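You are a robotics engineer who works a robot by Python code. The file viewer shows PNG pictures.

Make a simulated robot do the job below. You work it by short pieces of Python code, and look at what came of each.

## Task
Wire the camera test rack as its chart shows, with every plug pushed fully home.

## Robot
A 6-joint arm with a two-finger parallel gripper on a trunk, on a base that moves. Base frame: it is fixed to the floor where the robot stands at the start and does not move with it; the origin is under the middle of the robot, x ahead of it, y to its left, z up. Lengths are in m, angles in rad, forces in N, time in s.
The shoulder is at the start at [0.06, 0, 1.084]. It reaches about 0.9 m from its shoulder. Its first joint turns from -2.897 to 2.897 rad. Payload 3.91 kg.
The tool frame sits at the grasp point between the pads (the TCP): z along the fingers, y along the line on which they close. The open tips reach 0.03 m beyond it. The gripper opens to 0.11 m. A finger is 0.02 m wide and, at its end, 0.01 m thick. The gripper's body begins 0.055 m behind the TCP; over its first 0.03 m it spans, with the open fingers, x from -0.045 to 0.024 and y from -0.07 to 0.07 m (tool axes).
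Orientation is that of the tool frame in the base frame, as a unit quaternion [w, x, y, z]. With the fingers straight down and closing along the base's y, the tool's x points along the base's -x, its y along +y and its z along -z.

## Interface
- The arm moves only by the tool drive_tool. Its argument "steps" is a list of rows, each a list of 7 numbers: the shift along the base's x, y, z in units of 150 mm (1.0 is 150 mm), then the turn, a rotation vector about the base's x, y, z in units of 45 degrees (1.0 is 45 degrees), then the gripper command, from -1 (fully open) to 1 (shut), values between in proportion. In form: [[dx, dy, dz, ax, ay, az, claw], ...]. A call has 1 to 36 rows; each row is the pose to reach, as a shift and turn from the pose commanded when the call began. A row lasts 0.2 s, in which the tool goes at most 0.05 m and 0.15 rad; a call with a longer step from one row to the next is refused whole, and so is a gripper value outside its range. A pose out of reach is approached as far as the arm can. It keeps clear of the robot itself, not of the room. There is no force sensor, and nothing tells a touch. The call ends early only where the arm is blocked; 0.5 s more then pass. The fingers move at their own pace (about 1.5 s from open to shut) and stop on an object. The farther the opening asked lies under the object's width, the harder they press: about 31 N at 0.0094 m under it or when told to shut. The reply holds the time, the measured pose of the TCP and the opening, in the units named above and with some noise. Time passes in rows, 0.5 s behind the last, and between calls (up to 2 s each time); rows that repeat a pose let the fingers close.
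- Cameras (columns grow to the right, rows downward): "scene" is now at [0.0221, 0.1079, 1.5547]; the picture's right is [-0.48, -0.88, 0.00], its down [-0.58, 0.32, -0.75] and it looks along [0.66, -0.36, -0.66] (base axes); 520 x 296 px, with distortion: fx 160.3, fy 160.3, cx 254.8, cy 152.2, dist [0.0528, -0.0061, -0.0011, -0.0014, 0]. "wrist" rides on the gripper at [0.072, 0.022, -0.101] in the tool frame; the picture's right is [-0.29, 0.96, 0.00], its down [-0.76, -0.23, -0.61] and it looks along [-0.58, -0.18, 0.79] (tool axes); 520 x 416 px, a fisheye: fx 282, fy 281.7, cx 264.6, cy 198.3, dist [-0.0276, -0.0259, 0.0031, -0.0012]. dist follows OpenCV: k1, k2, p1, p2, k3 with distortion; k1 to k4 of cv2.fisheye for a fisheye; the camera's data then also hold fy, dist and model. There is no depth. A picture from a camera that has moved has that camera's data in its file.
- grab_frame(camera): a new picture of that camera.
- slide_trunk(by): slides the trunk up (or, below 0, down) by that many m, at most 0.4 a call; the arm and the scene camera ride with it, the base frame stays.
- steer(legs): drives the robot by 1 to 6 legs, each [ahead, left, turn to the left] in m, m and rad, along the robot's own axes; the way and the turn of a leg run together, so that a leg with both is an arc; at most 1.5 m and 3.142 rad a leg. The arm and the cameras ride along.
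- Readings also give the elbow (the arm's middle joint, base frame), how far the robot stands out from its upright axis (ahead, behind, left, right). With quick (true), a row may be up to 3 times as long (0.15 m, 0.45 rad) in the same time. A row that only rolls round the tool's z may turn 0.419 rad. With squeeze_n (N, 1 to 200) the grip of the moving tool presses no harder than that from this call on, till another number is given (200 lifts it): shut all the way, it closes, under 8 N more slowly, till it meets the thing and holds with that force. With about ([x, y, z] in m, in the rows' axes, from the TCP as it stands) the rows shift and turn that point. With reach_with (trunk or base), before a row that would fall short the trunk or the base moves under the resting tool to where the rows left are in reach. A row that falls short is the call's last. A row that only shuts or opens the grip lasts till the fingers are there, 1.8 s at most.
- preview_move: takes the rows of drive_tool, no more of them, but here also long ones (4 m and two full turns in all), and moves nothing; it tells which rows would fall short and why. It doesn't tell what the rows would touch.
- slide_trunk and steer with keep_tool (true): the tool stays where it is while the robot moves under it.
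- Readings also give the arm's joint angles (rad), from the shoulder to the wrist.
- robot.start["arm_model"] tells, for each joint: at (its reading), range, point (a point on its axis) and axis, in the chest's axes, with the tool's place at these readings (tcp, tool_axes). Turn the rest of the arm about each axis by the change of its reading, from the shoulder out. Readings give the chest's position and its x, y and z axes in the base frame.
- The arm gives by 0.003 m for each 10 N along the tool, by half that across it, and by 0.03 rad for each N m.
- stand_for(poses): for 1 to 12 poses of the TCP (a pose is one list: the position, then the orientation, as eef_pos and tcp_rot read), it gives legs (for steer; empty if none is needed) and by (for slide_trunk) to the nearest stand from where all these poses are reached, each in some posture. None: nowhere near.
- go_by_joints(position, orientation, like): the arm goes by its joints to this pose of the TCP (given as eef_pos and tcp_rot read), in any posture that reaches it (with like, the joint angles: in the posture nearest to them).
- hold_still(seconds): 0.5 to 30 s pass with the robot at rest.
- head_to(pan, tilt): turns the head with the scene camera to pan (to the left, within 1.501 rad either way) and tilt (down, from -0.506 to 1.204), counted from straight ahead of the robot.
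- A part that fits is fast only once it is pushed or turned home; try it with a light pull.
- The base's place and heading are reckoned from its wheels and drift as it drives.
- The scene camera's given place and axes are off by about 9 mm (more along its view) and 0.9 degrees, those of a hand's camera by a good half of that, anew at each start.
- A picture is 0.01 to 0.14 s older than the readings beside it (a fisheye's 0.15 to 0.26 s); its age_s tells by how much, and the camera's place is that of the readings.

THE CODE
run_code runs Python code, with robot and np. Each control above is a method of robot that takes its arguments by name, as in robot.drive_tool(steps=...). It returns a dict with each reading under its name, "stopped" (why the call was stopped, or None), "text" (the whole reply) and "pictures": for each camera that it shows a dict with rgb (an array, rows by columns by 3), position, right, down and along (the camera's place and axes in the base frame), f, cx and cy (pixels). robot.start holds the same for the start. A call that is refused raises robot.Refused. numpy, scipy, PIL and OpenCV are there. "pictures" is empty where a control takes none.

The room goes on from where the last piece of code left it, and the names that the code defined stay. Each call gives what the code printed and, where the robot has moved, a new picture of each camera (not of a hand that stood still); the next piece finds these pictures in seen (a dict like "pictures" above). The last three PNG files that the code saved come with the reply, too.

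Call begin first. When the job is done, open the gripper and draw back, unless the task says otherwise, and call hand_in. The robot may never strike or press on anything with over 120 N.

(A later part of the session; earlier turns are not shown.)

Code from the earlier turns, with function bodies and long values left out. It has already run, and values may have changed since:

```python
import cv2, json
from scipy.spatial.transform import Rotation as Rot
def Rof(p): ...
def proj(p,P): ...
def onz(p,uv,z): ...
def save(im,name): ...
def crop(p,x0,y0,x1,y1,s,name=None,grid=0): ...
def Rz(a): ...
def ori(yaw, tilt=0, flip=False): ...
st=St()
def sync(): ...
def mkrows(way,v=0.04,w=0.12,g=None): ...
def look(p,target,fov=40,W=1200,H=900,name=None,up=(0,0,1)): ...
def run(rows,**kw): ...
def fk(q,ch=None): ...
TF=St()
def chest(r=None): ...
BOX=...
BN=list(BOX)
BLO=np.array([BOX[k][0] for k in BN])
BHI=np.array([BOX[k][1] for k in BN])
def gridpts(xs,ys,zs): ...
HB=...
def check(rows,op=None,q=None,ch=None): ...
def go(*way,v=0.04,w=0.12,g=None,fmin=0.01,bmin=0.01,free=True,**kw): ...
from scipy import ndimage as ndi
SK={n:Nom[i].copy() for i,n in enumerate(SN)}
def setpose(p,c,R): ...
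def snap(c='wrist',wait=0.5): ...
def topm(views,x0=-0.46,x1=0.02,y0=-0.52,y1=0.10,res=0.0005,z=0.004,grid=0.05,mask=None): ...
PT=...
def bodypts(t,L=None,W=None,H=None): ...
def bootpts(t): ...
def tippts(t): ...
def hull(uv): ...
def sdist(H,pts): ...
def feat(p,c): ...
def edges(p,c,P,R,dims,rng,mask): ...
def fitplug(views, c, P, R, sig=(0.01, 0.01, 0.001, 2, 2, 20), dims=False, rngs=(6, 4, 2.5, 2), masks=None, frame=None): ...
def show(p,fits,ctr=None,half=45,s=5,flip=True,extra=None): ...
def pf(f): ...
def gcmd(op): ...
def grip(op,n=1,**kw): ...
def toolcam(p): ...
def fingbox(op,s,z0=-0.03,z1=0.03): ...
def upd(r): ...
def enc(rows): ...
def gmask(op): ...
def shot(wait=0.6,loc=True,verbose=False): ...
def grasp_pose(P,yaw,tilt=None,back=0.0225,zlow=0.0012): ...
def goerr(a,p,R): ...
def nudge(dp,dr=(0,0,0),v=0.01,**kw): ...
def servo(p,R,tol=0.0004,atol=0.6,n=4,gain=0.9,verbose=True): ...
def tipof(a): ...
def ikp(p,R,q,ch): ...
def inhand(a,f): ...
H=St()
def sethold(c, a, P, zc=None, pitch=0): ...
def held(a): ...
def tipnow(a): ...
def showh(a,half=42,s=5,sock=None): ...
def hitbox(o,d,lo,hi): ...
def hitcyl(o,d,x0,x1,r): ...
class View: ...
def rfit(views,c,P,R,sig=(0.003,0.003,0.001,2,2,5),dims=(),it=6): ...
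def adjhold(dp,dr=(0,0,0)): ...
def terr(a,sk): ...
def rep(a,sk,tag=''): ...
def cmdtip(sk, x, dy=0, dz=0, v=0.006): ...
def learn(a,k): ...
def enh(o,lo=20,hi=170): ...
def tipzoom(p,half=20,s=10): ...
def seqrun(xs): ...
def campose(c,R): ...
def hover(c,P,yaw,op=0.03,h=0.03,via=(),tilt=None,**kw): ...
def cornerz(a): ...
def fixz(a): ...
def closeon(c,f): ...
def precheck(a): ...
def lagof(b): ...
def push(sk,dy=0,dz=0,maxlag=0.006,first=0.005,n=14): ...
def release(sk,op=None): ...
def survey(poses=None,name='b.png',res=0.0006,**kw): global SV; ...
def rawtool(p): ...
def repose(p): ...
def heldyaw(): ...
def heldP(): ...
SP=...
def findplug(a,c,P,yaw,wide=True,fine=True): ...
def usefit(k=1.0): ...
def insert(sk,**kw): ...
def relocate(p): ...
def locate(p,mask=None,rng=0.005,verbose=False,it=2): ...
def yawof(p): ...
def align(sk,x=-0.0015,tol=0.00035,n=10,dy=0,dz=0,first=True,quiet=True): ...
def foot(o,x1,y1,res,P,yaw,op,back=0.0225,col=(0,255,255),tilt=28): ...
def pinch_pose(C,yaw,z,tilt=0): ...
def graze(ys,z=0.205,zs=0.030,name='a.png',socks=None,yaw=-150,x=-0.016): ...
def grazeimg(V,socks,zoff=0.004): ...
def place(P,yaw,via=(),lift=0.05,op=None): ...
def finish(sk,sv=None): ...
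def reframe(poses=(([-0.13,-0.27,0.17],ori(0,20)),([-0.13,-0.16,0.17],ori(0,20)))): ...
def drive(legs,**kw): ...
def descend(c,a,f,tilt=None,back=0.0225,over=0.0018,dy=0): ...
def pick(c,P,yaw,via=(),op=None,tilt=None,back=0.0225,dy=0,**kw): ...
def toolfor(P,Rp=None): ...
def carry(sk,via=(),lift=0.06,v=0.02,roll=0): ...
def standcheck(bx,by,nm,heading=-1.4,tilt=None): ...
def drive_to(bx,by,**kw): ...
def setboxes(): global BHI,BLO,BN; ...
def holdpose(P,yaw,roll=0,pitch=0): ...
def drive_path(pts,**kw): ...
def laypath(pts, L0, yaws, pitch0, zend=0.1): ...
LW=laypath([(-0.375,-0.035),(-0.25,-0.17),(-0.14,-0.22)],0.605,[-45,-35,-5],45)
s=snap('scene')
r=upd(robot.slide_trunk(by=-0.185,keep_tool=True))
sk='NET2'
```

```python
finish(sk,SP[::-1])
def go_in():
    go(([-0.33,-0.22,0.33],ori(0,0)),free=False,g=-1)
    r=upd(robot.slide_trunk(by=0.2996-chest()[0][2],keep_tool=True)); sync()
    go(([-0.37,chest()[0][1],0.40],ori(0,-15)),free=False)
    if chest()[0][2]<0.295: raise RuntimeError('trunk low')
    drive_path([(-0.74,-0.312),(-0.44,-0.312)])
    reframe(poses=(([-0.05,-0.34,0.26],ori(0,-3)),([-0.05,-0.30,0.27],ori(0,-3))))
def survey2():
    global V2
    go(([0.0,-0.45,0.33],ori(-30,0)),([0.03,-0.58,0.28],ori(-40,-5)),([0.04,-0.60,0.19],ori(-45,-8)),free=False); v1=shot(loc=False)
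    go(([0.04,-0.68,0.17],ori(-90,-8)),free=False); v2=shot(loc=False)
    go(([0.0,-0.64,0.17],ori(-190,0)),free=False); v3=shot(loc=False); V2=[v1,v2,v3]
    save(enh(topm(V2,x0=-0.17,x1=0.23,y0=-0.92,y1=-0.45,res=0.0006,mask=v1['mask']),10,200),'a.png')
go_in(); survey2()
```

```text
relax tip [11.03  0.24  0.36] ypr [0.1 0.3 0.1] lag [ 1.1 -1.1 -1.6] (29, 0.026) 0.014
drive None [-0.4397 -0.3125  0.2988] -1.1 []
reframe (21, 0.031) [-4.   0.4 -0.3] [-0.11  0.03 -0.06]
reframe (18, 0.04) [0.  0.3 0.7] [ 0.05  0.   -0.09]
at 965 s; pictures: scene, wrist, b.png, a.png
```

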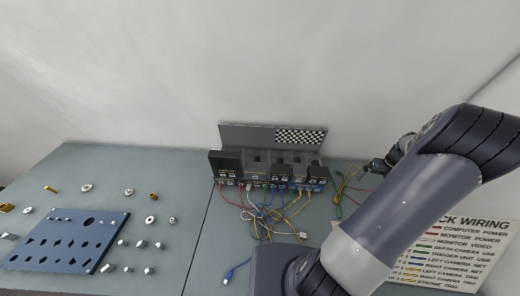

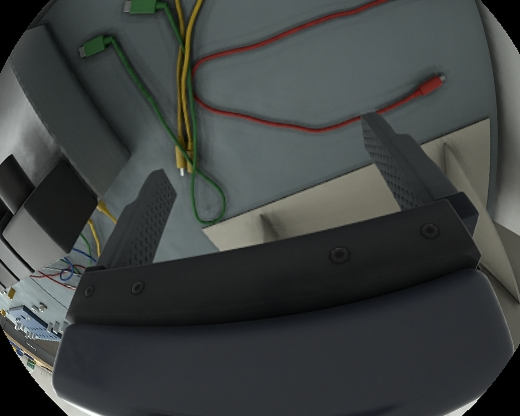

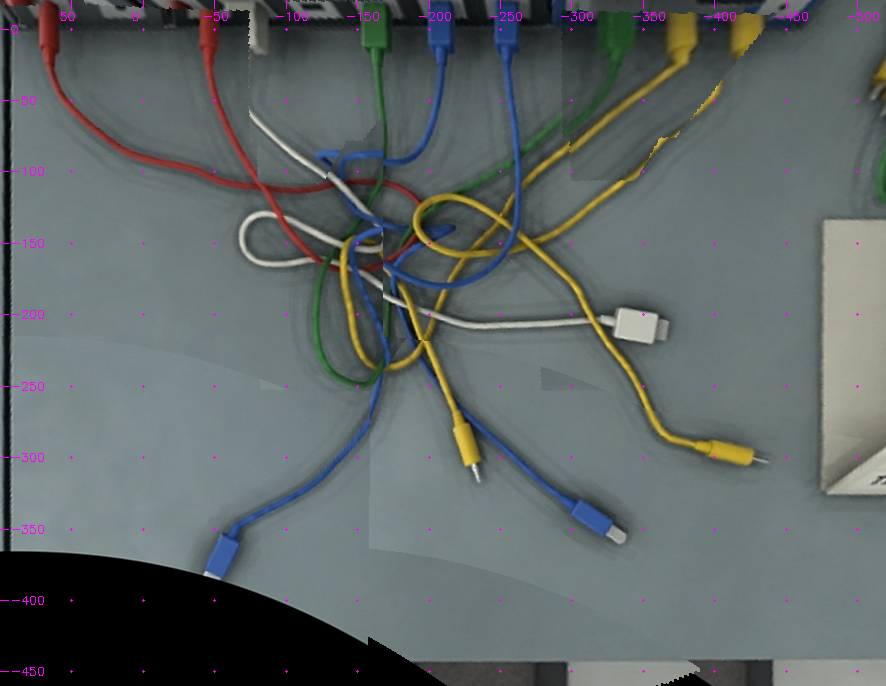

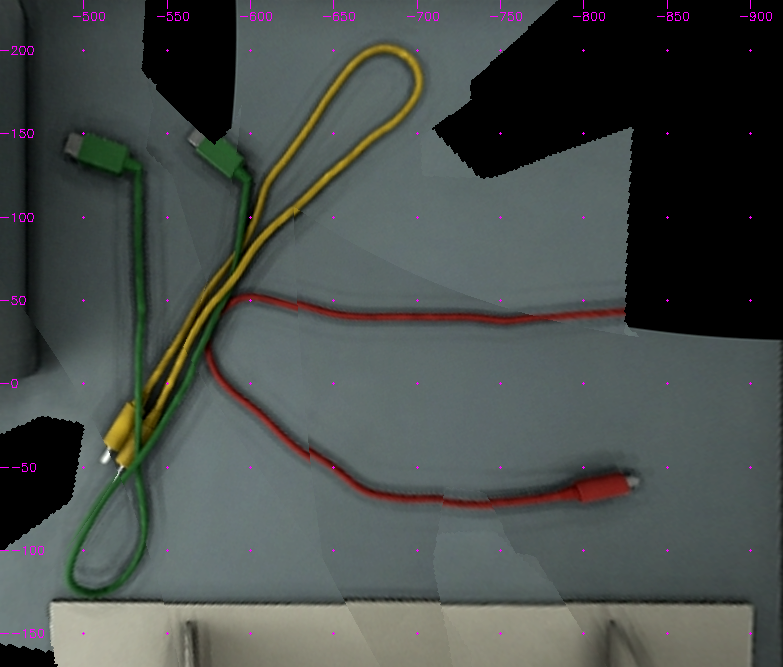

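```python
BOX['rack']=([0,-0.472,0],[0.2,0.095,0.17]); BOX['back']=([0.16,-0.472,0],[0.22,0.095,0.31]); setboxes()
f=findplug(V2[0],'g',[0.141,-0.498],78); pf(f)
gp,gR=grasp_pose(f['P'],f['ypr'][0])
way=[([0.04,-0.66,0.19],ori(-100,0)),([0.04,-0.64,0.19],ori(-10,0)),([0.08,-0.60,0.16],ori(70,20))]
print(check(mkrows(way+[(gp+[0,0,0.06],gR),(gp,gR)]),op=0.03))
a,f=hover('g',f['P'],f['ypr'][0],via=way); save(show(a,[f],half=70,s=4),'a.png')
```

```text
g P [ 141.26 -499.04    4.8 ] ypr [70.1 -0.2  0. ] dims {} [(65, 76)] 1.8
{'fing': (0.0008, 'table'), 'body': (0.016, 'rack'), 'wrist': (0.0471, 'rack'), 'arm': (0.0659, 'wall'), 'jm': 0.5, 'err': 0.0001, 'dq': 0.14, 'q': array([ 0.54,  1.22,  0.  ,  1.05,  0.56,  1.06, -2.1 ])}
Traceback (most recent call last):
  File "code108", line 7, in <module>
    a,f=hover('g',f['P'],f['ypr'][0],via=way); save(show(a,[f],half=70,s=4),'a.png')
        ~~~~~^^^^^^^^^^^^^^^^^^^^^^^^^^^^^^^^
  File "code43", line 10, in hover
    go(*via,(gp+[0,0,max(h,0.06)],gR),free=False,g=gcmd(op),**kw); go((gp+[0,0,h],gR),free=False,**kw)
    ~~^^^^^^^^^^^^^^^^^^^^^^^^^^^^^^^^^^^^^^^^^^^^^^^^^^^^^^^^^^^
  File "code13", line 32, in go
    raise RuntimeError('unsafe '+str(c))
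RuntimeError: unsafe {'fing': (0.0093, 'rack'), 'body': (0.016, 'rack'), 'wrist': (0.0476, 'rack'), 'arm': (0.0659, 'wall'), 'jm': 0.5, 'err': 0.0001, 'dq': 0.14, 'q': array([ 0.54,  1.1 ,  0.  ,  1.08,  0.53,  1.13, -2.05])}
at 965 s; pictures: none, as the robot has not moved
```

```python
grip(0.03)
pick('g',f['P'],f['ypr'][0],via=way,op=0.029)
save(np.hstack([show(H.a1,[H.f1],half=32,s=5),showh(H.a2,32,5)]),'a.png')
way=[(st.p+[-0.005,-0.012,0.05],st.R),holdpose([0.09,-0.56,0.2],50),holdpose([0.05,-0.59,0.33],0),holdpose([0.04,-0.60,0.47],-30,0,5),holdpose([-0.03,-0.56,0.54],-35,0,-8)]
print(check(mkrows(way)))
go(*way,free=False,v=0.015,w=0.1,fmin=-0.008); a=shot(wait=1.0,loc=False)
save(enh(look(a,[0.06,-0.62,0.05],50,700,600),10,200),'b.png')
```

```text
g P [ 139.81 -502.65    4.8 ] ypr [70.3  0.2 -0. ] dims {} [(103, 134)] 1.97
touch dz -0.1 in hand [-12.3  -0.   36.7] dyaw -0.3 [(62, 138)] 2.19
open 0.016 in-hand fit [0.17 0.03 0.  ] [ 0.  -0.4 -0.4] 2.5
{'fing': (0.0232, 'table'), 'body': (0.0263, 'rack'), 'wrist': (0.0573, 'rack'), 'arm': (0.0703, 'wall'), 'jm': 0.404, 'err': 0.0, 'dq': 0.17, 'q': array([0.59, 0.11, 0.  , 1.07, 0.  , 1.6 , 0.  ])}
at 993 s; pictures: scene, wrist, a.png, b.png
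```

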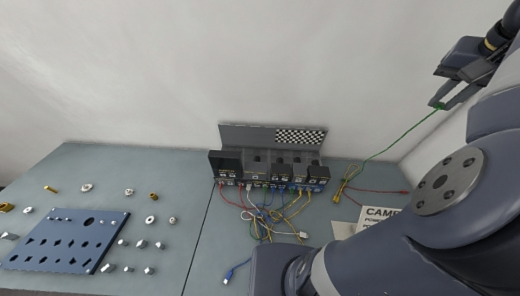

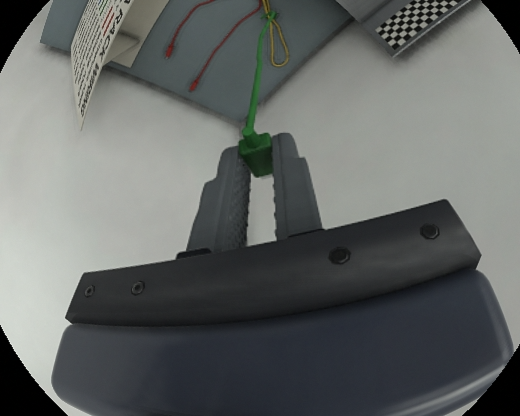

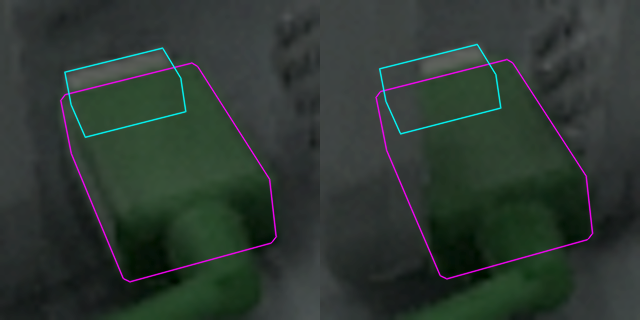

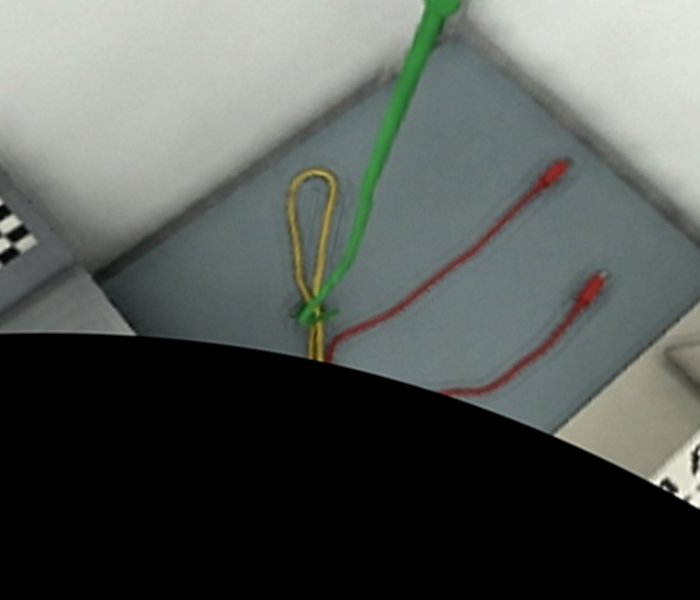

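```python
go(holdpose([0.03,-0.57,0.62],-35,0,15),holdpose([0.03,-0.56,0.72],-35,0,25),free=False,v=0.008,w=0.1)
s=snap('scene',wait=1.5); save(enh(crop(s,290,100,450,240,6),10,220),'a.png')
```

```text
at 1001 s; pictures: scene, wrist, a.png
```

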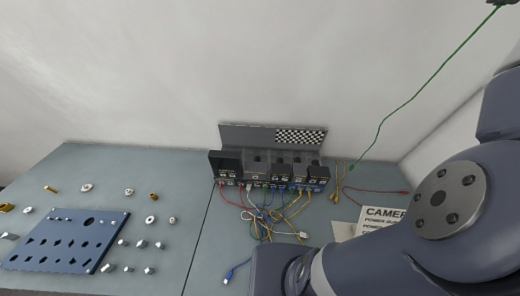

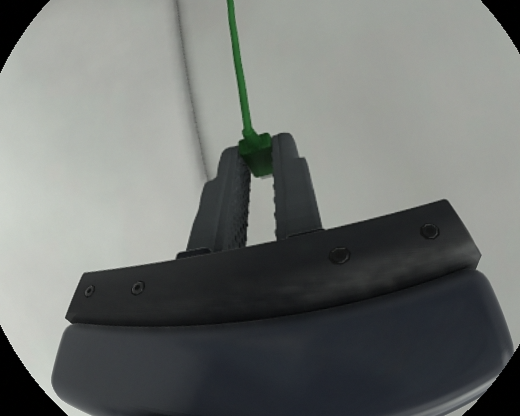

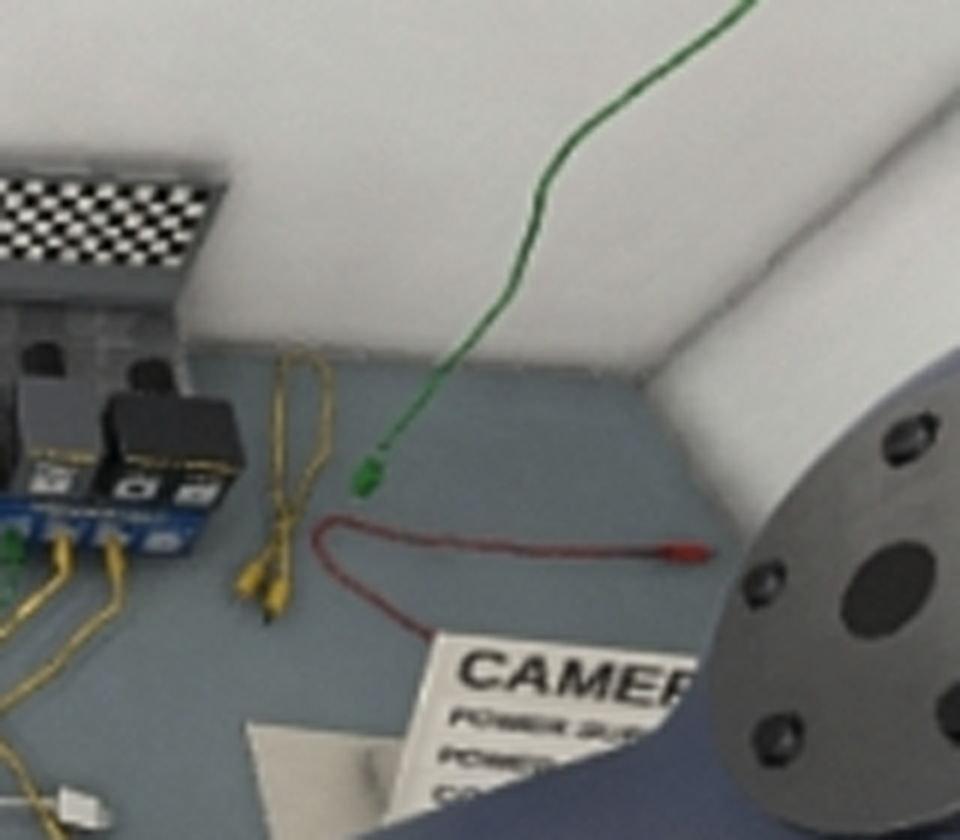

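```python
def go_out(by=-0.20):
    go(holdpose([-0.04,-0.47,0.76],-25,0,25),holdpose([-0.06,-0.33,0.76],-5,0,25),free=False,v=0.01,w=0.1)
    drive_path([(-0.74,-0.31),(-0.74,by)])
def hangshot(P):
    upd(robot.head_to(pan=0.3,tilt=0.85)); s=snap('scene',wait=2.0)
    o=crop(s,210,130,350,240,6,grid=20)
    for z in np.arange(0,0.2,0.05):
        q=proj(s,[P[0],P[1],z])[0]; cv2.circle(o,tuple(((q-[210,130]+.5)*6).astype(int).tolist()),3,(255,0,0),-1)
    save(enh(o,10,220),'a.png'); return s
go_out()
LW=laypath([(-0.36,0.0),(-0.22,-0.01),(-0.13,-0.09)],0.605,[-10,-10,-10],45); print(check(mkrows(LW)))
go(holdpose([-0.33,-0.11,0.73],-10,0,40),(LW[0][0]+[0,0,0.06],LW[0][1]),free=False,v=0.012,w=0.08)
s=hangshot([-0.36,0.0])
```

```text
drive None [-0.7458 -0.1994  0.2978] -0.9 []
{'fing': (0.1224, 'mon'), 'body': (0.1811, 'mon'), 'wrist': (0.202, 'mon'), 'arm': (0.2942, 'mon'), 'jm': 0.561, 'err': 0.0001, 'dq': 0.27, 'q': array([-0.26,  0.57,  0.  ,  1.12, -0.23,  1.  ,  0.5 ])}
at 1023 s; pictures: scene, wrist, a.png
```

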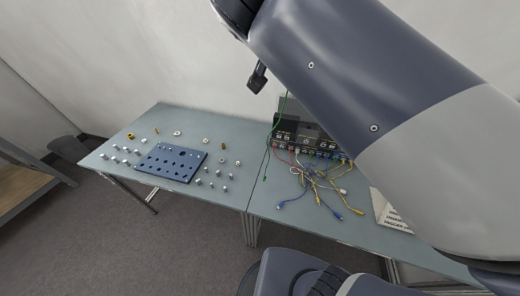

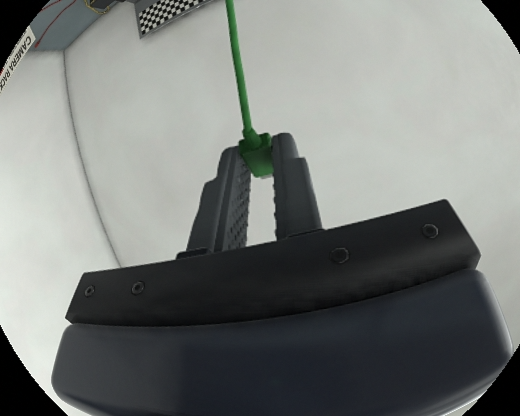

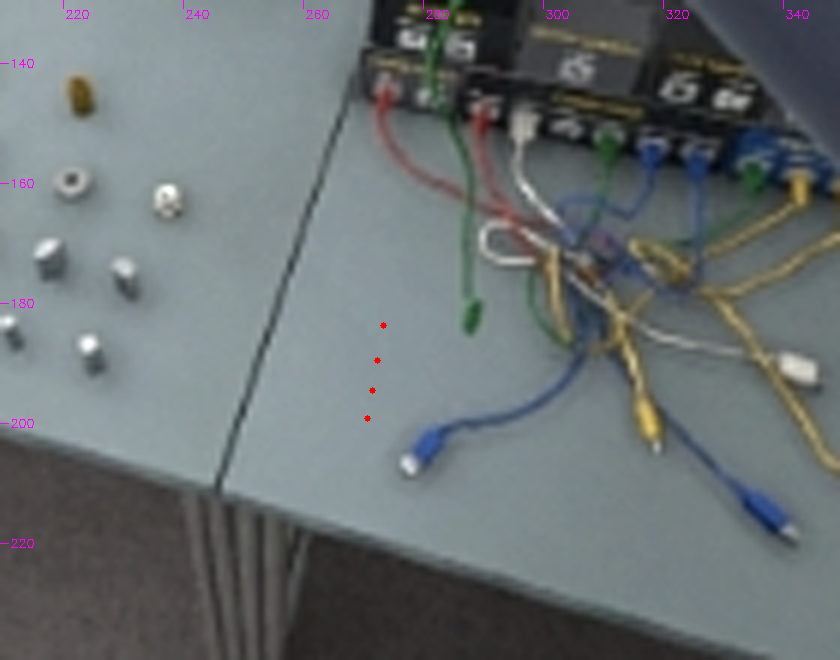

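```python
def trackhang(c,n=5,roi=(235,160,305,215),z=0.06):
    out=[]
    for i in range(n):
        s=snap('scene',wait=0.5); F=ndi.gaussian_filter(feat(s,c),0.8); x0,y0,x1,y1=roi; m=F[y0:y1,x0:x1]>0.45*F[y0:y1,x0:x1].max()
        lab,k=ndi.label(m); j=np.unravel_index(F[y0:y1,x0:x1].argmax(),m.shape); ys,xs=np.nonzero(lab==lab[j]); kk=ys>=ys.max()-3
        out.append(onz(s,[(x0+xs[kk].mean(),y0+ys[kk].mean())],z)[0])
    return np.array(out)
upd(robot.hold_still(seconds=20)); print(trackhang('g',roi=(245,165,295,205)))
```

```text
[[-0.3322 -0.0123  0.06  ]
 [-0.3205  0.0004  0.06  ]
 [-0.3191 -0.0043  0.06  ]
 [-0.3231 -0.004   0.06  ]
 [-0.3228 -0.0047  0.06  ]]
at 1050 s; pictures: scene, wrist
```

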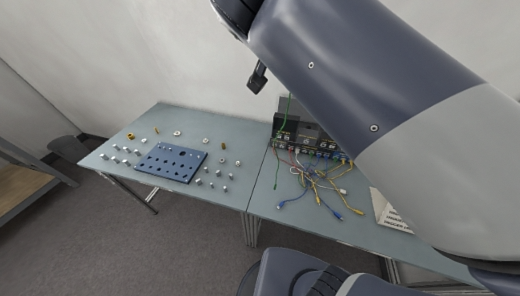

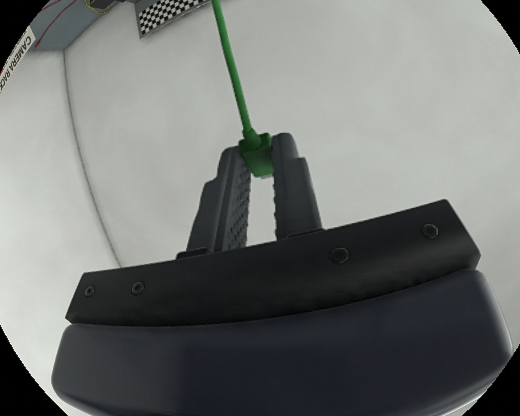

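```python
LW=laypath([(-0.375,0.012),(-0.22,0.0),(-0.14,-0.07)],0.60,[-10,-10,-10],45)
go((LW[0][0]+[0,0,0.04],LW[0][1]),free=False,v=0.004); upd(robot.hold_still(seconds=3))
go(*LW,free=False,v=0.012,w=0.08)
r=upd(robot.slide_trunk(by=0.115-chest()[0][2],keep_tool=True)); sync(); print(chest()[0],r['stopped'],heldP())
reframe(poses=(holdpose([-0.15,-0.14,0.21],0,0,-8),holdpose([-0.15,-0.17,0.15],0,0,-8)))
upd(robot.head_to(pan=0.1,tilt=0.85))
sk='USB1'; a=carry(sk,via=[([-0.11,-0.15,0.10],0)],lift=0,v=0.015)
```

```text
[-0.7456 -0.1993  0.1151] None [-0.0848 -0.0812  0.3394]
reframe (8, 0.021) [5.2 0.  0.3] [-0.02 -0.04  0.01]
reframe (13, 0.022) [0.5 0.7 0.1] [0.01 0.02 0.06]
{'fing': (0.0052, 'rack'), 'body': (0.015, 'rack'), 'wrist': (0.026, 'rack'), 'arm': (0.081, 'rack'), 'jm': 1.04, 'err': 0.0, 'dq': 0.09, 'q': array([-0.14,  0.85,  0.  ,  1.08, -0.09,  0.72,  0.18])}
   tip [-14.17  -0.84  -1.58] ypr [-0.2  0.3 -0. ] lag [ 1.4 -0.3  1.6] (28, 0.035) 0.016
in-hand fit now [ 0.33 -0.21  0.  ] [ 0.  -1.1  0.2] 2.5 open 0.016
at 1077 s; pictures: scene, wrist, a.png
```

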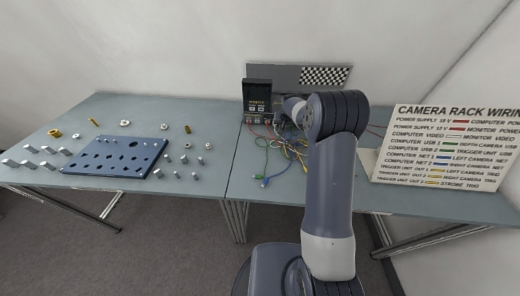

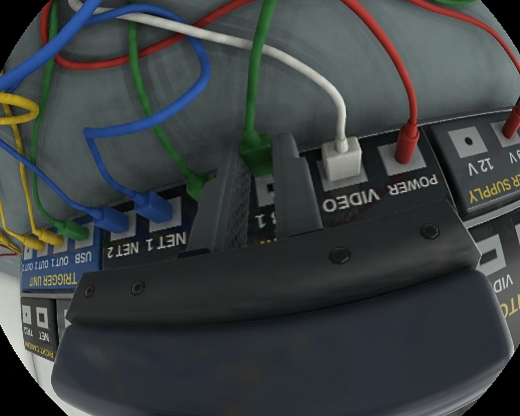

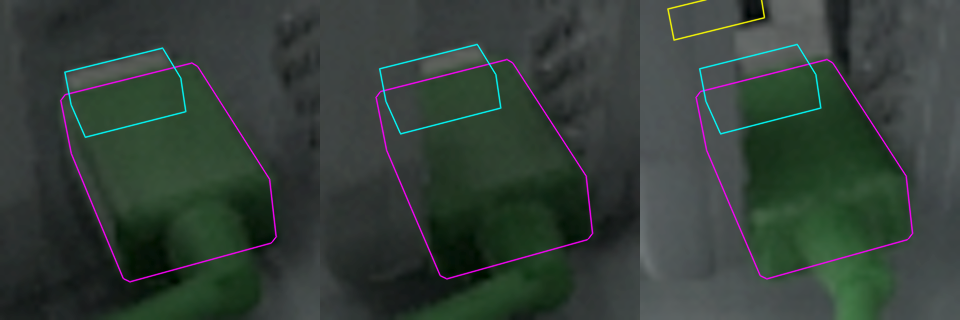

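```python
ok=insert(sk)
if ok: finish(sk,[SP[0],SP[1],([-0.3,0.0,0.17],ori(0,-12)),SP[2],SP[3]])
```

```text
align9 tip [-1.55  0.2   0.44] ypr [-0.2 -0.2 -0.3] lag [ 0.1 -0.4 -0.3] (31, 0.034) 0.016
  push tip [1.69 0.2  0.53] ypr [-0.1  0.2 -0.3] lag [ 1.6 -0.1 -0.5] (33, 0.034) 0.016
  push tip [4.65 0.18 0.54] ypr [-0.1  0.2 -0.3] lag [ 1.7 -0.3 -0.8] (31, 0.025) 0.016
  push tip [6.47 0.2  0.5 ] ypr [ 0.   0.3 -0.2] lag [ 2.8 -0.3 -1.1] (30, 0.033) 0.016
  push tip [6.54 0.19 0.4 ] ypr [-0.1  0.5 -0.2] lag [ 5.7 -0.5 -1.5] (30, 0.029) 0.016
  push tip [6.59 0.17 0.26] ypr [-0.1  0.7 -0.2] lag [ 5.9 -0.5 -1.7] (30, 0.032) 0.016
home? True
  relax tip [6.58 0.17 0.29] ypr [-0.1  0.1 -0.2] lag [ 1.1 -0.6 -0.9] (30, 0.034) 0.016
at 1109 s; pictures: scene, wrist, a.png, b.png
```

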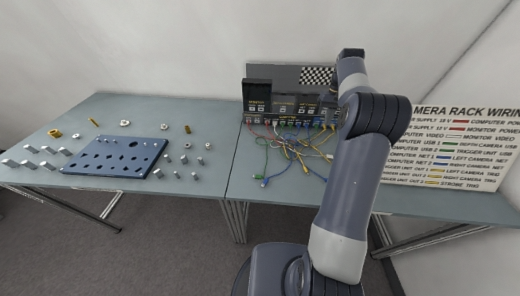

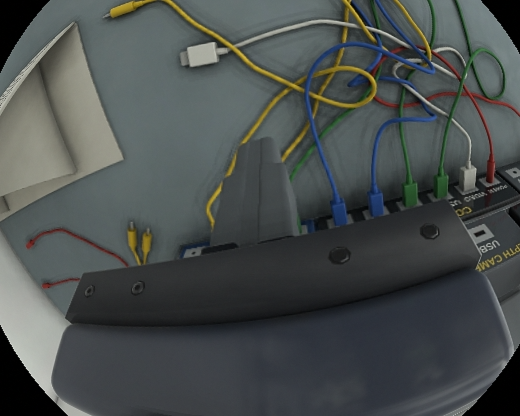

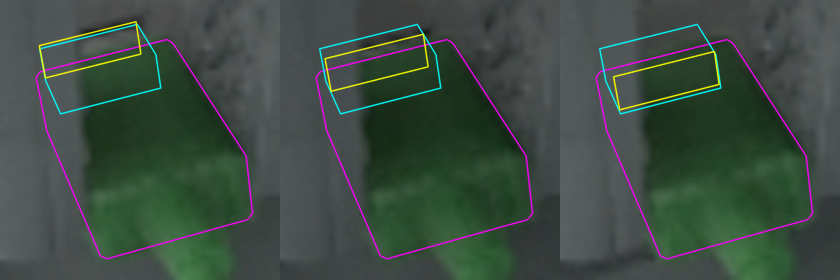

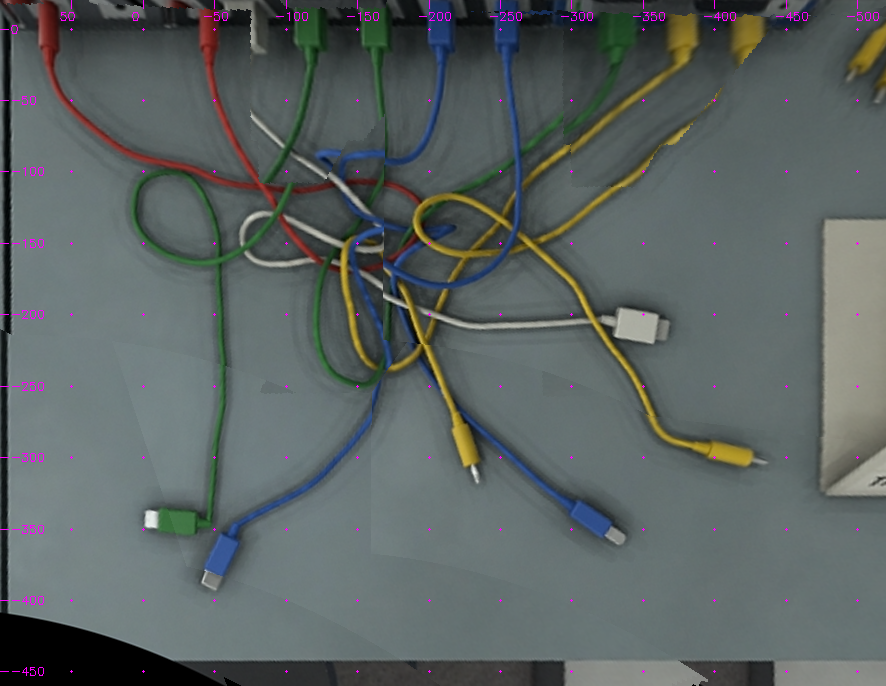

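```python
PT['g']['zc']=0.0046
pick('g',[-0.345,-0.011],88,via=[([-0.25,-0.15,0.17],ori(30,10))],op=0.028)
sk='DUSB'; a=carry(sk,via=[([-0.29,-0.02,0.12],55),([-0.2,-0.07,0.15],15),([-0.12,-0.11,0.14],0)],lift=0.07)
```

```text
g P [-342.99  -11.33    4.6 ] ypr [86.1  0.8 -0. ] dims {} [(107, 131)] 2.66
touch dz 0.51 in hand [-11.7   0.2  36.7] dyaw 0.3 [(83, 138)] 3.14
open 0.0159 in-hand fit [ 0.39 -0.02  0.01] [0.  1.6 0.5] 3.8
{'fing': (0.0047, 'rack'), 'body': (0.0146, 'mon'), 'wrist': (0.0404, 'rack'), 'arm': (0.0938, 'mon'), 'jm': 0.732, 'err': 0.0, 'dq': 0.14, 'q': array([-0.15,  0.78,  0.  ,  0.95, -0.08,  0.92,  0.17])}
   tip [-13.11  -0.54  -0.19] ypr [-0.2 -0.   0.1] lag [-2.1 -0.2  1.5] (76, 0.033) 0.0159
in-hand fit now [ 1.98 -0.71  0.01] [ 0.  -2.9  0.1] 3.7 open 0.0159
at 1126 s; pictures: scene, wrist, a.png
```

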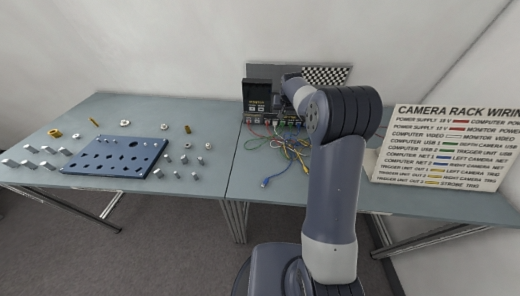

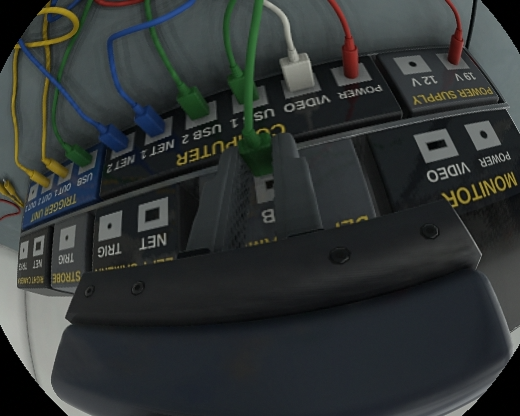

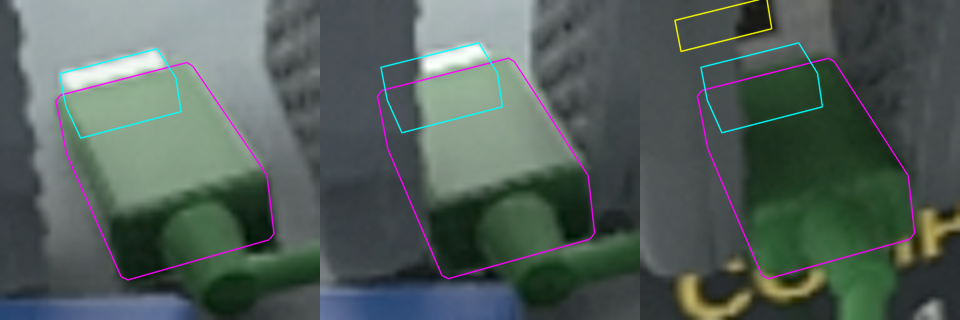

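```python
adjhold([0.0006,0,0]); ok=insert(sk)
if ok:
    release(sk); go((st.p+[-0.03,0,0.05],None),free=False,g=1)
```

```text
align4 tip [-1.54  0.15  0.07] ypr [ 0.2  0.1 -0. ] lag [ 0.  -0.  -0.1] (76, 0.03) 0.0159
  push tip [ 0.54 -0.11  0.12] ypr [ 0.2  0.6 -0. ] lag [ 2.7  0.2 -0.5] (75, 0.026) 0.0159
  push tip [2.65 0.03 0.11] ypr [ 0.1  0.7 -0.1] lag [ 3.5  0.1 -0.6] (75, 0.031) 0.0159
  push tip [5.58 0.04 0.08] ypr [ 0.1  0.6 -0.1] lag [ 3.1  0.1 -0.6] (77, 0.035) 0.0159
  push tip [6.95 0.04 0.06] ypr [ 0.   0.8 -0.1] lag [ 4.5 -0.  -0.7] (74, 0.03) 0.0159
  push tip [6.96 0.04 0.05] ypr [ 0.   1.  -0.1] lag [ 5.9 -0.1 -0.9] (75, 0.032) 0.0159
  push tip [6.97 0.04 0.04] ypr [ 0.   1.  -0.1] lag [ 6.  -0.1 -0.9] (74, 0.033) 0.0159
home? True
  relax tip [6.96 0.04 0.09] ypr [ 0.1  0.5 -0. ] lag [ 1.1 -0.  -0.1] (76, 0.032) 0.0159
at 1142 s; pictures: scene, wrist, a.png
```

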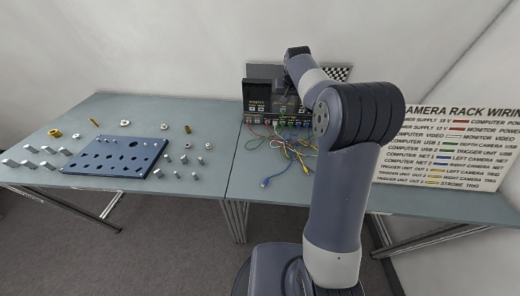

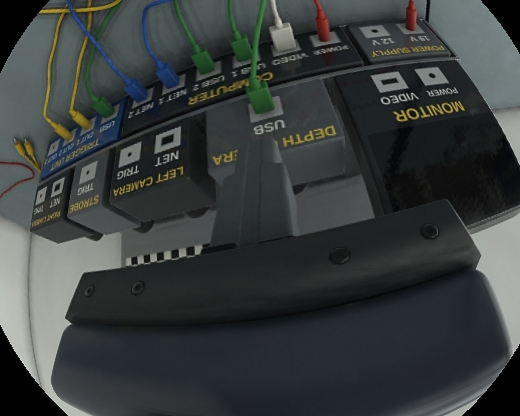

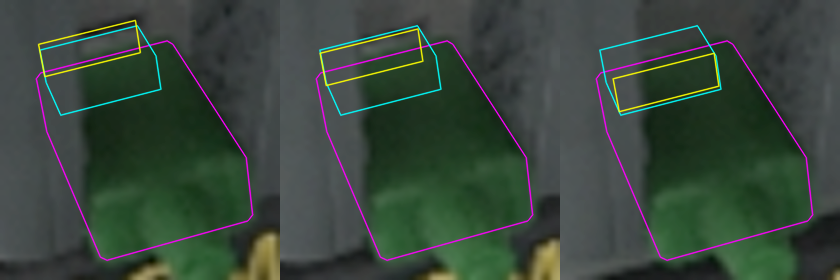

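```python
def addplugbox(n):
    S_=SK[n]; BOX['p'+n]=([-0.05,S_[1]-0.011,S_[2]-0.008],[0,S_[1]+0.011,S_[2]+0.007]); setboxes()
def clear(p,R,q,op=None,ch=None):
    op=st.r['opening'] if op is None else op
    F=np.r_[gridpts([-0.01,0.01],[-op/2,op/2,-op/2-0.01,op/2+0.01],[0.03,0.01]),gridpts([-0.01,0.01],[-op/2-0.015,op/2+0.015],[0.0,-0.018,-0.035])]
    _,_,pts=fk(q,ch); L=lambda a,b,n:a+(b-a)*np.linspace(0,1,n)[:,None]
    S=np.r_[L(pts[1],pts[2],8),L(pts[2],pts[3],3),L(pts[3],pts[4],8)]; Wr=L(pts[4],p-0.1*R[:,2],4)
    out={}; it=BN.index('table')
    for nm,P,rad in (('fing',p+F@R.T,0),('body',p+HB@R.T,0),('wrist',Wr,0.05),('arm',S,0.06)):
        D=np.maximum(BLO[None]-P[:,None],P[:,None]-BHI[None]); d=np.linalg.norm(np.maximum(D,0),axis=2)+np.minimum(D.max(2),0)-rad
        d=d.min(0)
        if nm=='fing':
            d2=d.copy(); d2[it]=9; j=d2.argmin(); out['fobs']=(round(float(d2[j]),4),BN[j])
        j=d.argmin(); out[nm]=(round(float(d[j]),4),BN[j])
    return out
def go(*way,v=0.04,w=0.12,g=None,fmin=0.01,bmin=0.01,free=False,**kw):
    if free: sync()
    way=[(st.p if p is None else np.array(p,float),st.R if R is None else R) for p,R in way]
    rows=mkrows(way,v,w,g); c=check(rows)
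    if c['err']>1e-3 or c['jm']<0.03 or c['fing'][0]<fmin or c['fobs'][0]<-0.002 or c['body'][0]<bmin or c['wrist'][0]<0.015 or c['arm'][0]<0.02 or c['dq']>0.9:
        raise RuntimeError('unsafe '+str(c))
    return run(rows,**kw)
addplugbox('DUSB')
go(([-0.15,-0.14,0.25],ori(0,15))); go_in(); survey2()
```

```text
drive None [-0.4351 -0.3164  0.2973] -0.8 []
Traceback (most recent call last):
  File "code117", line 25, in <module>
    go(([-0.15,-0.14,0.25],ori(0,15))); go_in(); survey2()
                                        ~~~~~^^
  File "code107", line 9, in go_in
    reframe(poses=(([-0.05,-0.34,0.26],ori(0,-3)),([-0.05,-0.30,0.27],ori(0,-3))))
    ~~~~~~~^^^^^^^^^^^^^^^^^^^^^^^^^^^^^^^^^^^^^^^^^^^^^^^^^^^^^^^^^^^^^^^^^^^^^^^
  File "code79", line 6, in reframe
    if not ok: raise RuntimeError('no fix')
               ^^^^^^^^^^^^^^^^^^^^^^^^^^^^
RuntimeError: no fix
at 1156 s; pictures: scene, wrist
```

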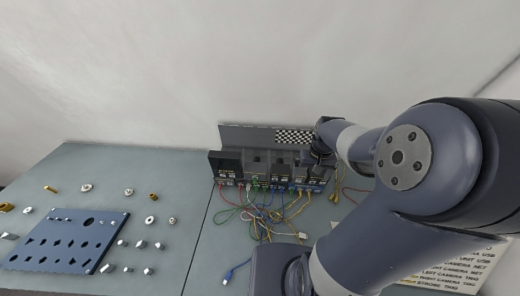

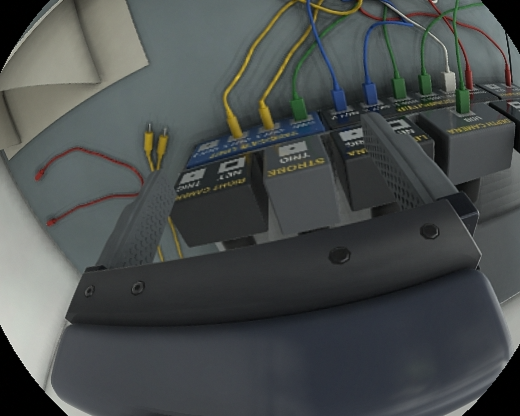

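```python
def reframe(poses=(([-0.13,-0.27,0.17],ori(0,20)),([-0.13,-0.16,0.17],ori(0,20)))):
    for it,(p,R) in enumerate(poses):
        go((p,R)); a=snap(wait=0.8); a['mask']=gmask(st.r['opening']); c0=a['position'].copy(); v0=a['vp'].copy(); R0=Rof(a)
        for dx in (0,-0.005,0.005,-0.01,0.01):
            setpose(a,c0+[dx,0,0],R0); ok=locate(a,a['mask'],rng=0.012 if it==0 else 0.005,it=3)
            if ok and a['loc'][0]>=8 and a['loc'][1]<0.1: break
        else: raise RuntimeError('no fix')
        ok=locate(a,a['mask'])
        dR=Rot.from_matrix(Rof(a)@R0.T).as_rotvec(); k=1 if it==0 else 0.5
        Rc=Rz(np.degrees(dR[2])*k); dv=(a['vp']-v0)*k; dv[2]*=0.5
        print('reframe',a['loc'],((a['vp']-v0)*1000).round(1),np.degrees(dR).round(2))
        tc=v0+dv-Rc@v0
        st.p=Rc@st.p+tc; st.R=Rc@st.R; TF.R=TF.R@Rc.T; TF.t=TF.t-TF.R@tc; upd(st.r)
RIN=(([-0.075,-0.33,0.21],ori(0,3)),([-0.075,-0.30,0.21],ori(0,3)))
def go_in():
    go(([-0.33,-0.22,0.33],ori(0,0)),g=-1)
    r=upd(robot.slide_trunk(by=0.2996-chest()[0][2],keep_tool=True)); sync()
    go(([-0.37,chest()[0][1],0.40],ori(0,-15)))
    if chest()[0][2]<0.295: raise RuntimeError('trunk low')
    drive_path([(-0.74,-0.312),(-0.44,-0.312)]); reframe(RIN)
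reframe(RIN); go(([-0.05,-0.33,0.3],ori(0,0))); survey2()
```

```text
reframe (40, 0.037) [-8.1  1.  -0.2] [-0.04 -0.04 -0.23]
reframe (45, 0.04) [ 0.6 -1.  -0.1] [ 0.05 -0.08  0.02]
at 1170 s; pictures: scene, wrist, a.png
```

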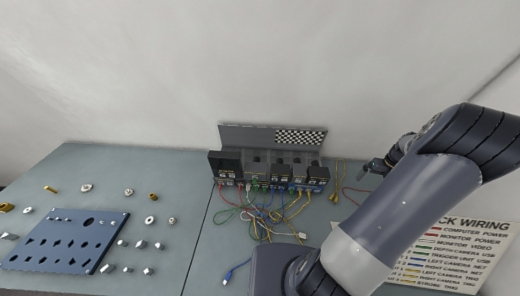

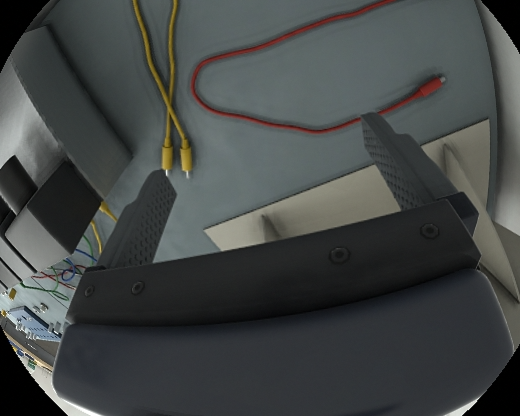

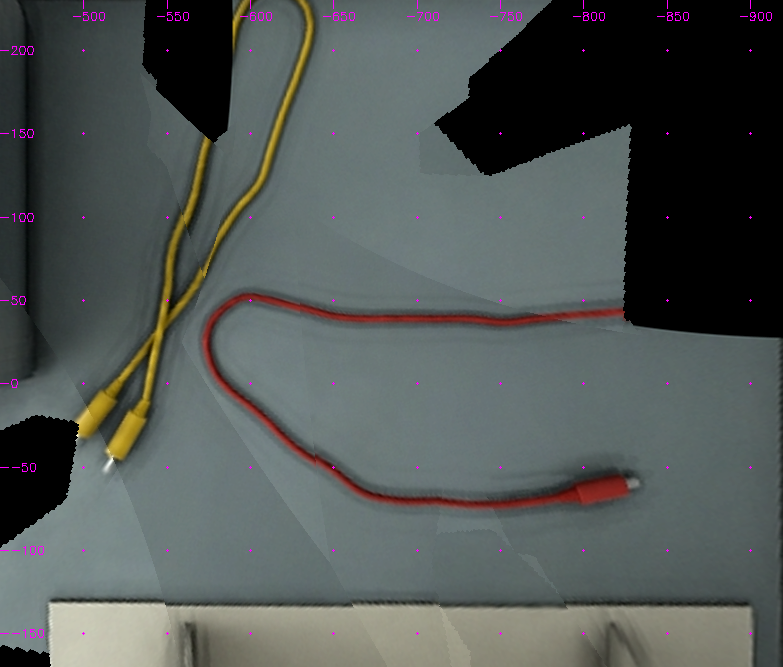

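```python
go(([0.03,-0.70,0.18],ori(-90,5))); d=shot(loc=False)
FR=[findplug(d,'r',P,yw) for P,yw in (([-0.061,-0.826],-80),([0.046,-0.877],-86))]
for f in FR:
    pf(f); gp,gR=grasp_pose(f['P'],f['ypr'][0]); print(check(mkrows([(gp+[0,0,0.06],gR),(gp,gR)]),op=0.026))
save(show(d,FR,half=80,s=3),'a.png')
```

```text
r P [ -60.05 -819.31    5.5 ] ypr [-78.5  -0.3  -0. ] dims {} [(50, 62)] 2.2
{'fobs': (0.0263, 'chart0'), 'fing': (0.0008, 'table'), 'body': (-0.0043, 'chart4'), 'wrist': (0.0182, 'chart4'), 'arm': (-0.0099, 'chart12'), 'jm': 0.988, 'err': 0.0001, 'dq': 0.22, 'q': array([ 0.89,  1.07,  0.  ,  1.43, -0.82,  0.29,  1.21])}
r P [  45.93 -881.85    5.5 ] ypr [-87.1  -0.4   0. ] dims {} [(42, 55)] 2.01
{'fobs': (0.0316, 'wall2'), 'fing': (0.0008, 'table'), 'body': (0.0382, 'wall2'), 'wrist': (0.0525, 'wall2'), 'arm': (0.0424, 'chart12'), 'jm': 0.747, 'err': 0.0, 'dq': 0.09, 'q': array([ 0.79,  1.31,  0.  ,  0.83, -0.51,  0.68,  1.06])}
at 1174 s; pictures: scene, wrist, a.png
```

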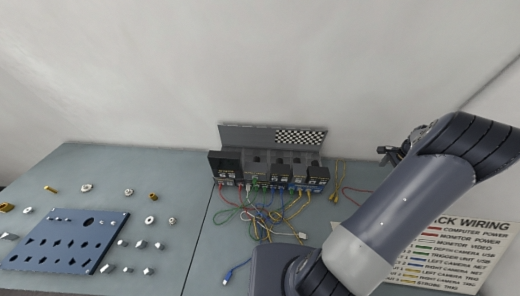

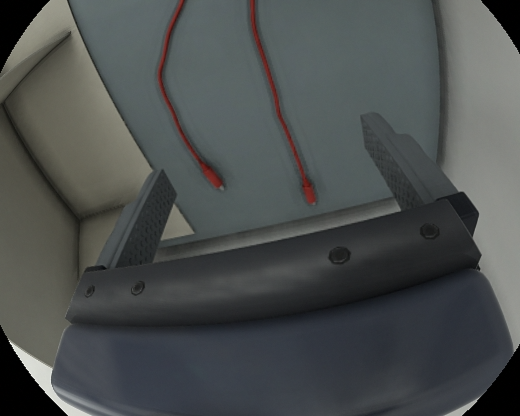

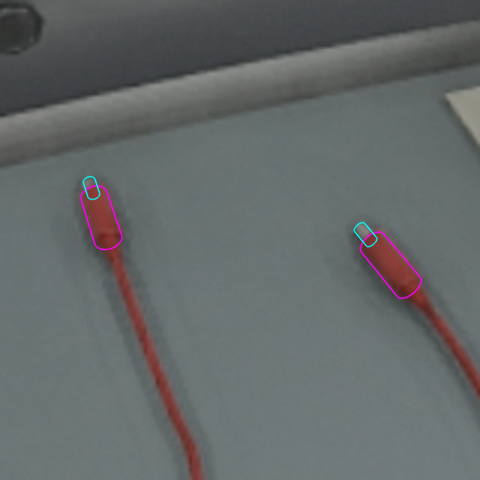

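```python
grip(0.026)
pick('r',FR[1]['P'],FR[1]['ypr'][0])
way=[(st.p+[0,0.015,0.06],st.R),holdpose([0.05,-0.80,0.2],-80),holdpose([0.05,-0.74,0.35],-60),holdpose([0.05,-0.68,0.52],-45,0,10),holdpose([0.04,-0.62,0.72],-35,0,25)]
print(check(mkrows(way)))
go(*way,v=0.012,w=0.1,fmin=-0.008); s=snap('scene',wait=2); save(enh(crop(s,290,100,450,240,5),10,220),'a.png')
```

```text
r P [  46.68 -884.36    5.5 ] ypr [-86.9   0.4  -0. ] dims {} [(96, 115)] 2.27
touch dz -1.31 in hand [-12.3   0.2  35.9] dyaw -0.5 [(103, 124)] 2.54
open 0.0102 in-hand fit [ 1.44 -0.17 -0.  ] [ 0.  -1.7 -0.3] 3.3
{'fobs': (0.038, 'wall2'), 'fing': (0.0267, 'table'), 'body': (0.0441, 'wall2'), 'wrist': (0.0587, 'wall2'), 'arm': (0.0571, 'chart12'), 'jm': 0.637, 'err': 0.0, 'dq': 0.1, 'q': array([ 0.61,  0.2 ,  0.  ,  0.67,  0.02,  1.34, -0.02])}
at 1200 s; pictures: scene, wrist, a.png
```

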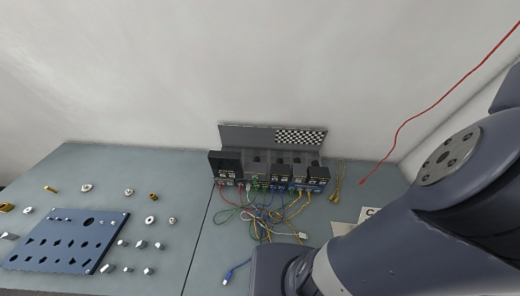

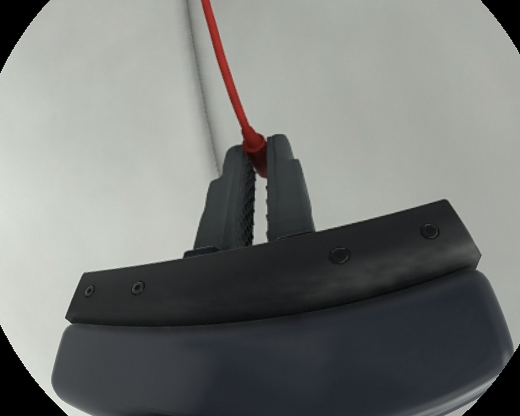

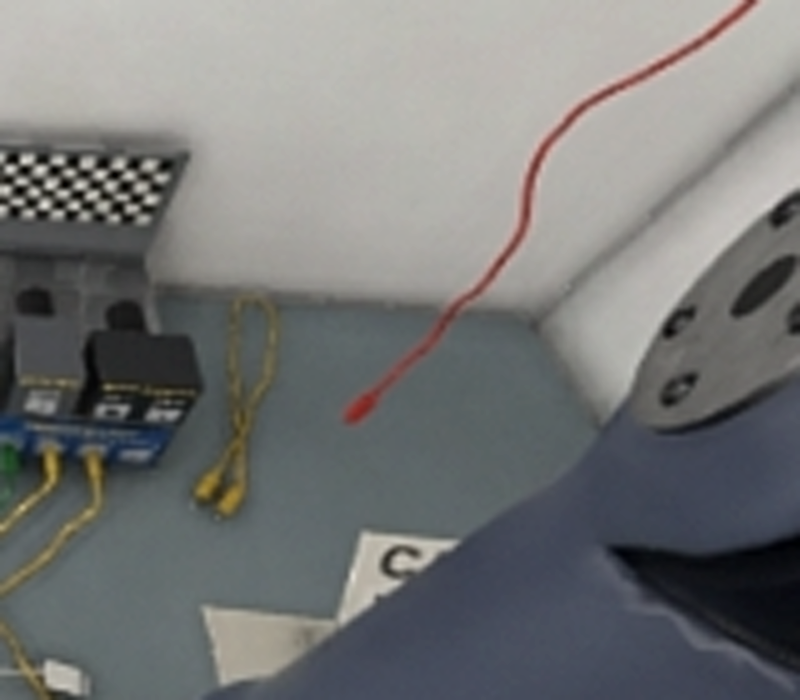

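```python
go_out()
LW=laypath([(-0.36,0.01),(-0.22,0.02),(-0.13,0.02)],0.60,[0,0,0],45)
go(holdpose([-0.33,-0.11,0.73],-5,0,40),(LW[0][0]+[0,0,0.06],LW[0][1]),v=0.012,w=0.08)
upd(robot.hold_still(seconds=20)); s=hangshot([-0.36,0.01]); print(trackhang('r',n=3,roi=(245,172,295,205)))
```

```text
drive None [-0.7482 -0.1981  0.2989] -0.8 []
[[-0.3522  0.0099  0.06  ]
 [-0.3522  0.0099  0.06  ]
 [-0.3557  0.0094  0.06  ]]
at 1242 s; pictures: scene, wrist, a.png
```

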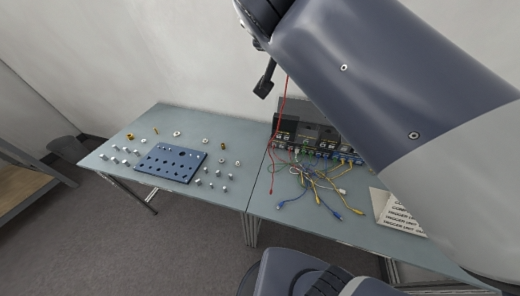

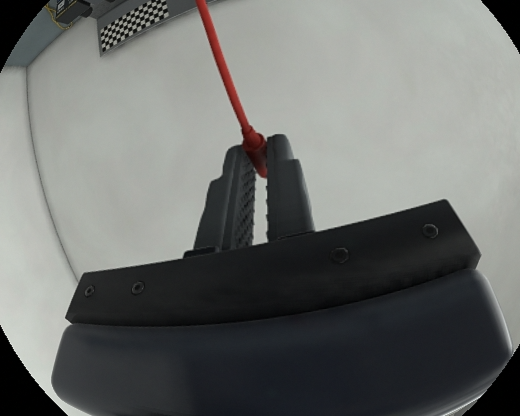

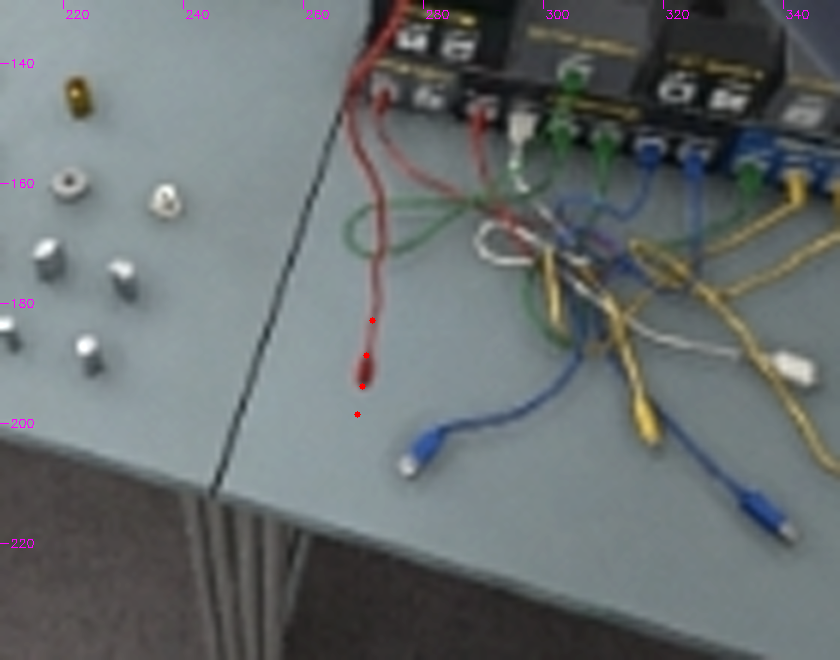

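```python
LW=laypath([(-0.38,0.025),(-0.27,-0.045),(-0.15,-0.02)],0.60,[-15,-10,0],45)
go((LW[0][0]+[0,0,0.04],LW[0][1]),v=0.004); upd(robot.hold_still(seconds=3))
go(*LW,v=0.012,w=0.08)
r=upd(robot.slide_trunk(by=0.13-chest()[0][2],keep_tool=True)); sync(); print(chest()[0],r['stopped'],heldP())
reframe(poses=(holdpose([-0.15,-0.02,0.21],0,0,0),holdpose([-0.15,0.0,0.15],0,0,0)))
upd(robot.head_to(pan=0.1,tilt=0.85))
sk='12V'; a=carry(sk,via=[([-0.11,0.01,0.10],0)],lift=0,v=0.015)
```

```text
[-0.7469 -0.1985  0.1305] None [-0.0937 -0.0203  0.3483]
reframe (8, 0.028) [ 7.6 -3.8  0.9] [ 0.03 -0.02 -0.08]
reframe (9, 0.034) [ 0.4 -0.1  0.8] [ 0.06  0.03 -0.03]
{'fobs': (0.0048, 'rack'), 'fing': (0.0048, 'rack'), 'body': (0.014, 'rack'), 'wrist': (0.0249, 'rack'), 'arm': (0.0644, 'mon'), 'jm': 0.873, 'err': 0.0, 'dq': 0.05, 'q': array([-0.38,  0.97,  0.  ,  0.91, -0.23,  0.82,  0.49])}
   tip [-12.12   0.71  -1.91] ypr [-0.2  0.3 -0.1] lag [-2.  -1.1  1.9] (18, 0.025) 0.0102
in-hand fit now [ 0.12 -0.28 -0.  ] [ 0.  -1.1  0.6] 3.7 open 0.0102
at 1271 s; pictures: scene, wrist, a.png
```

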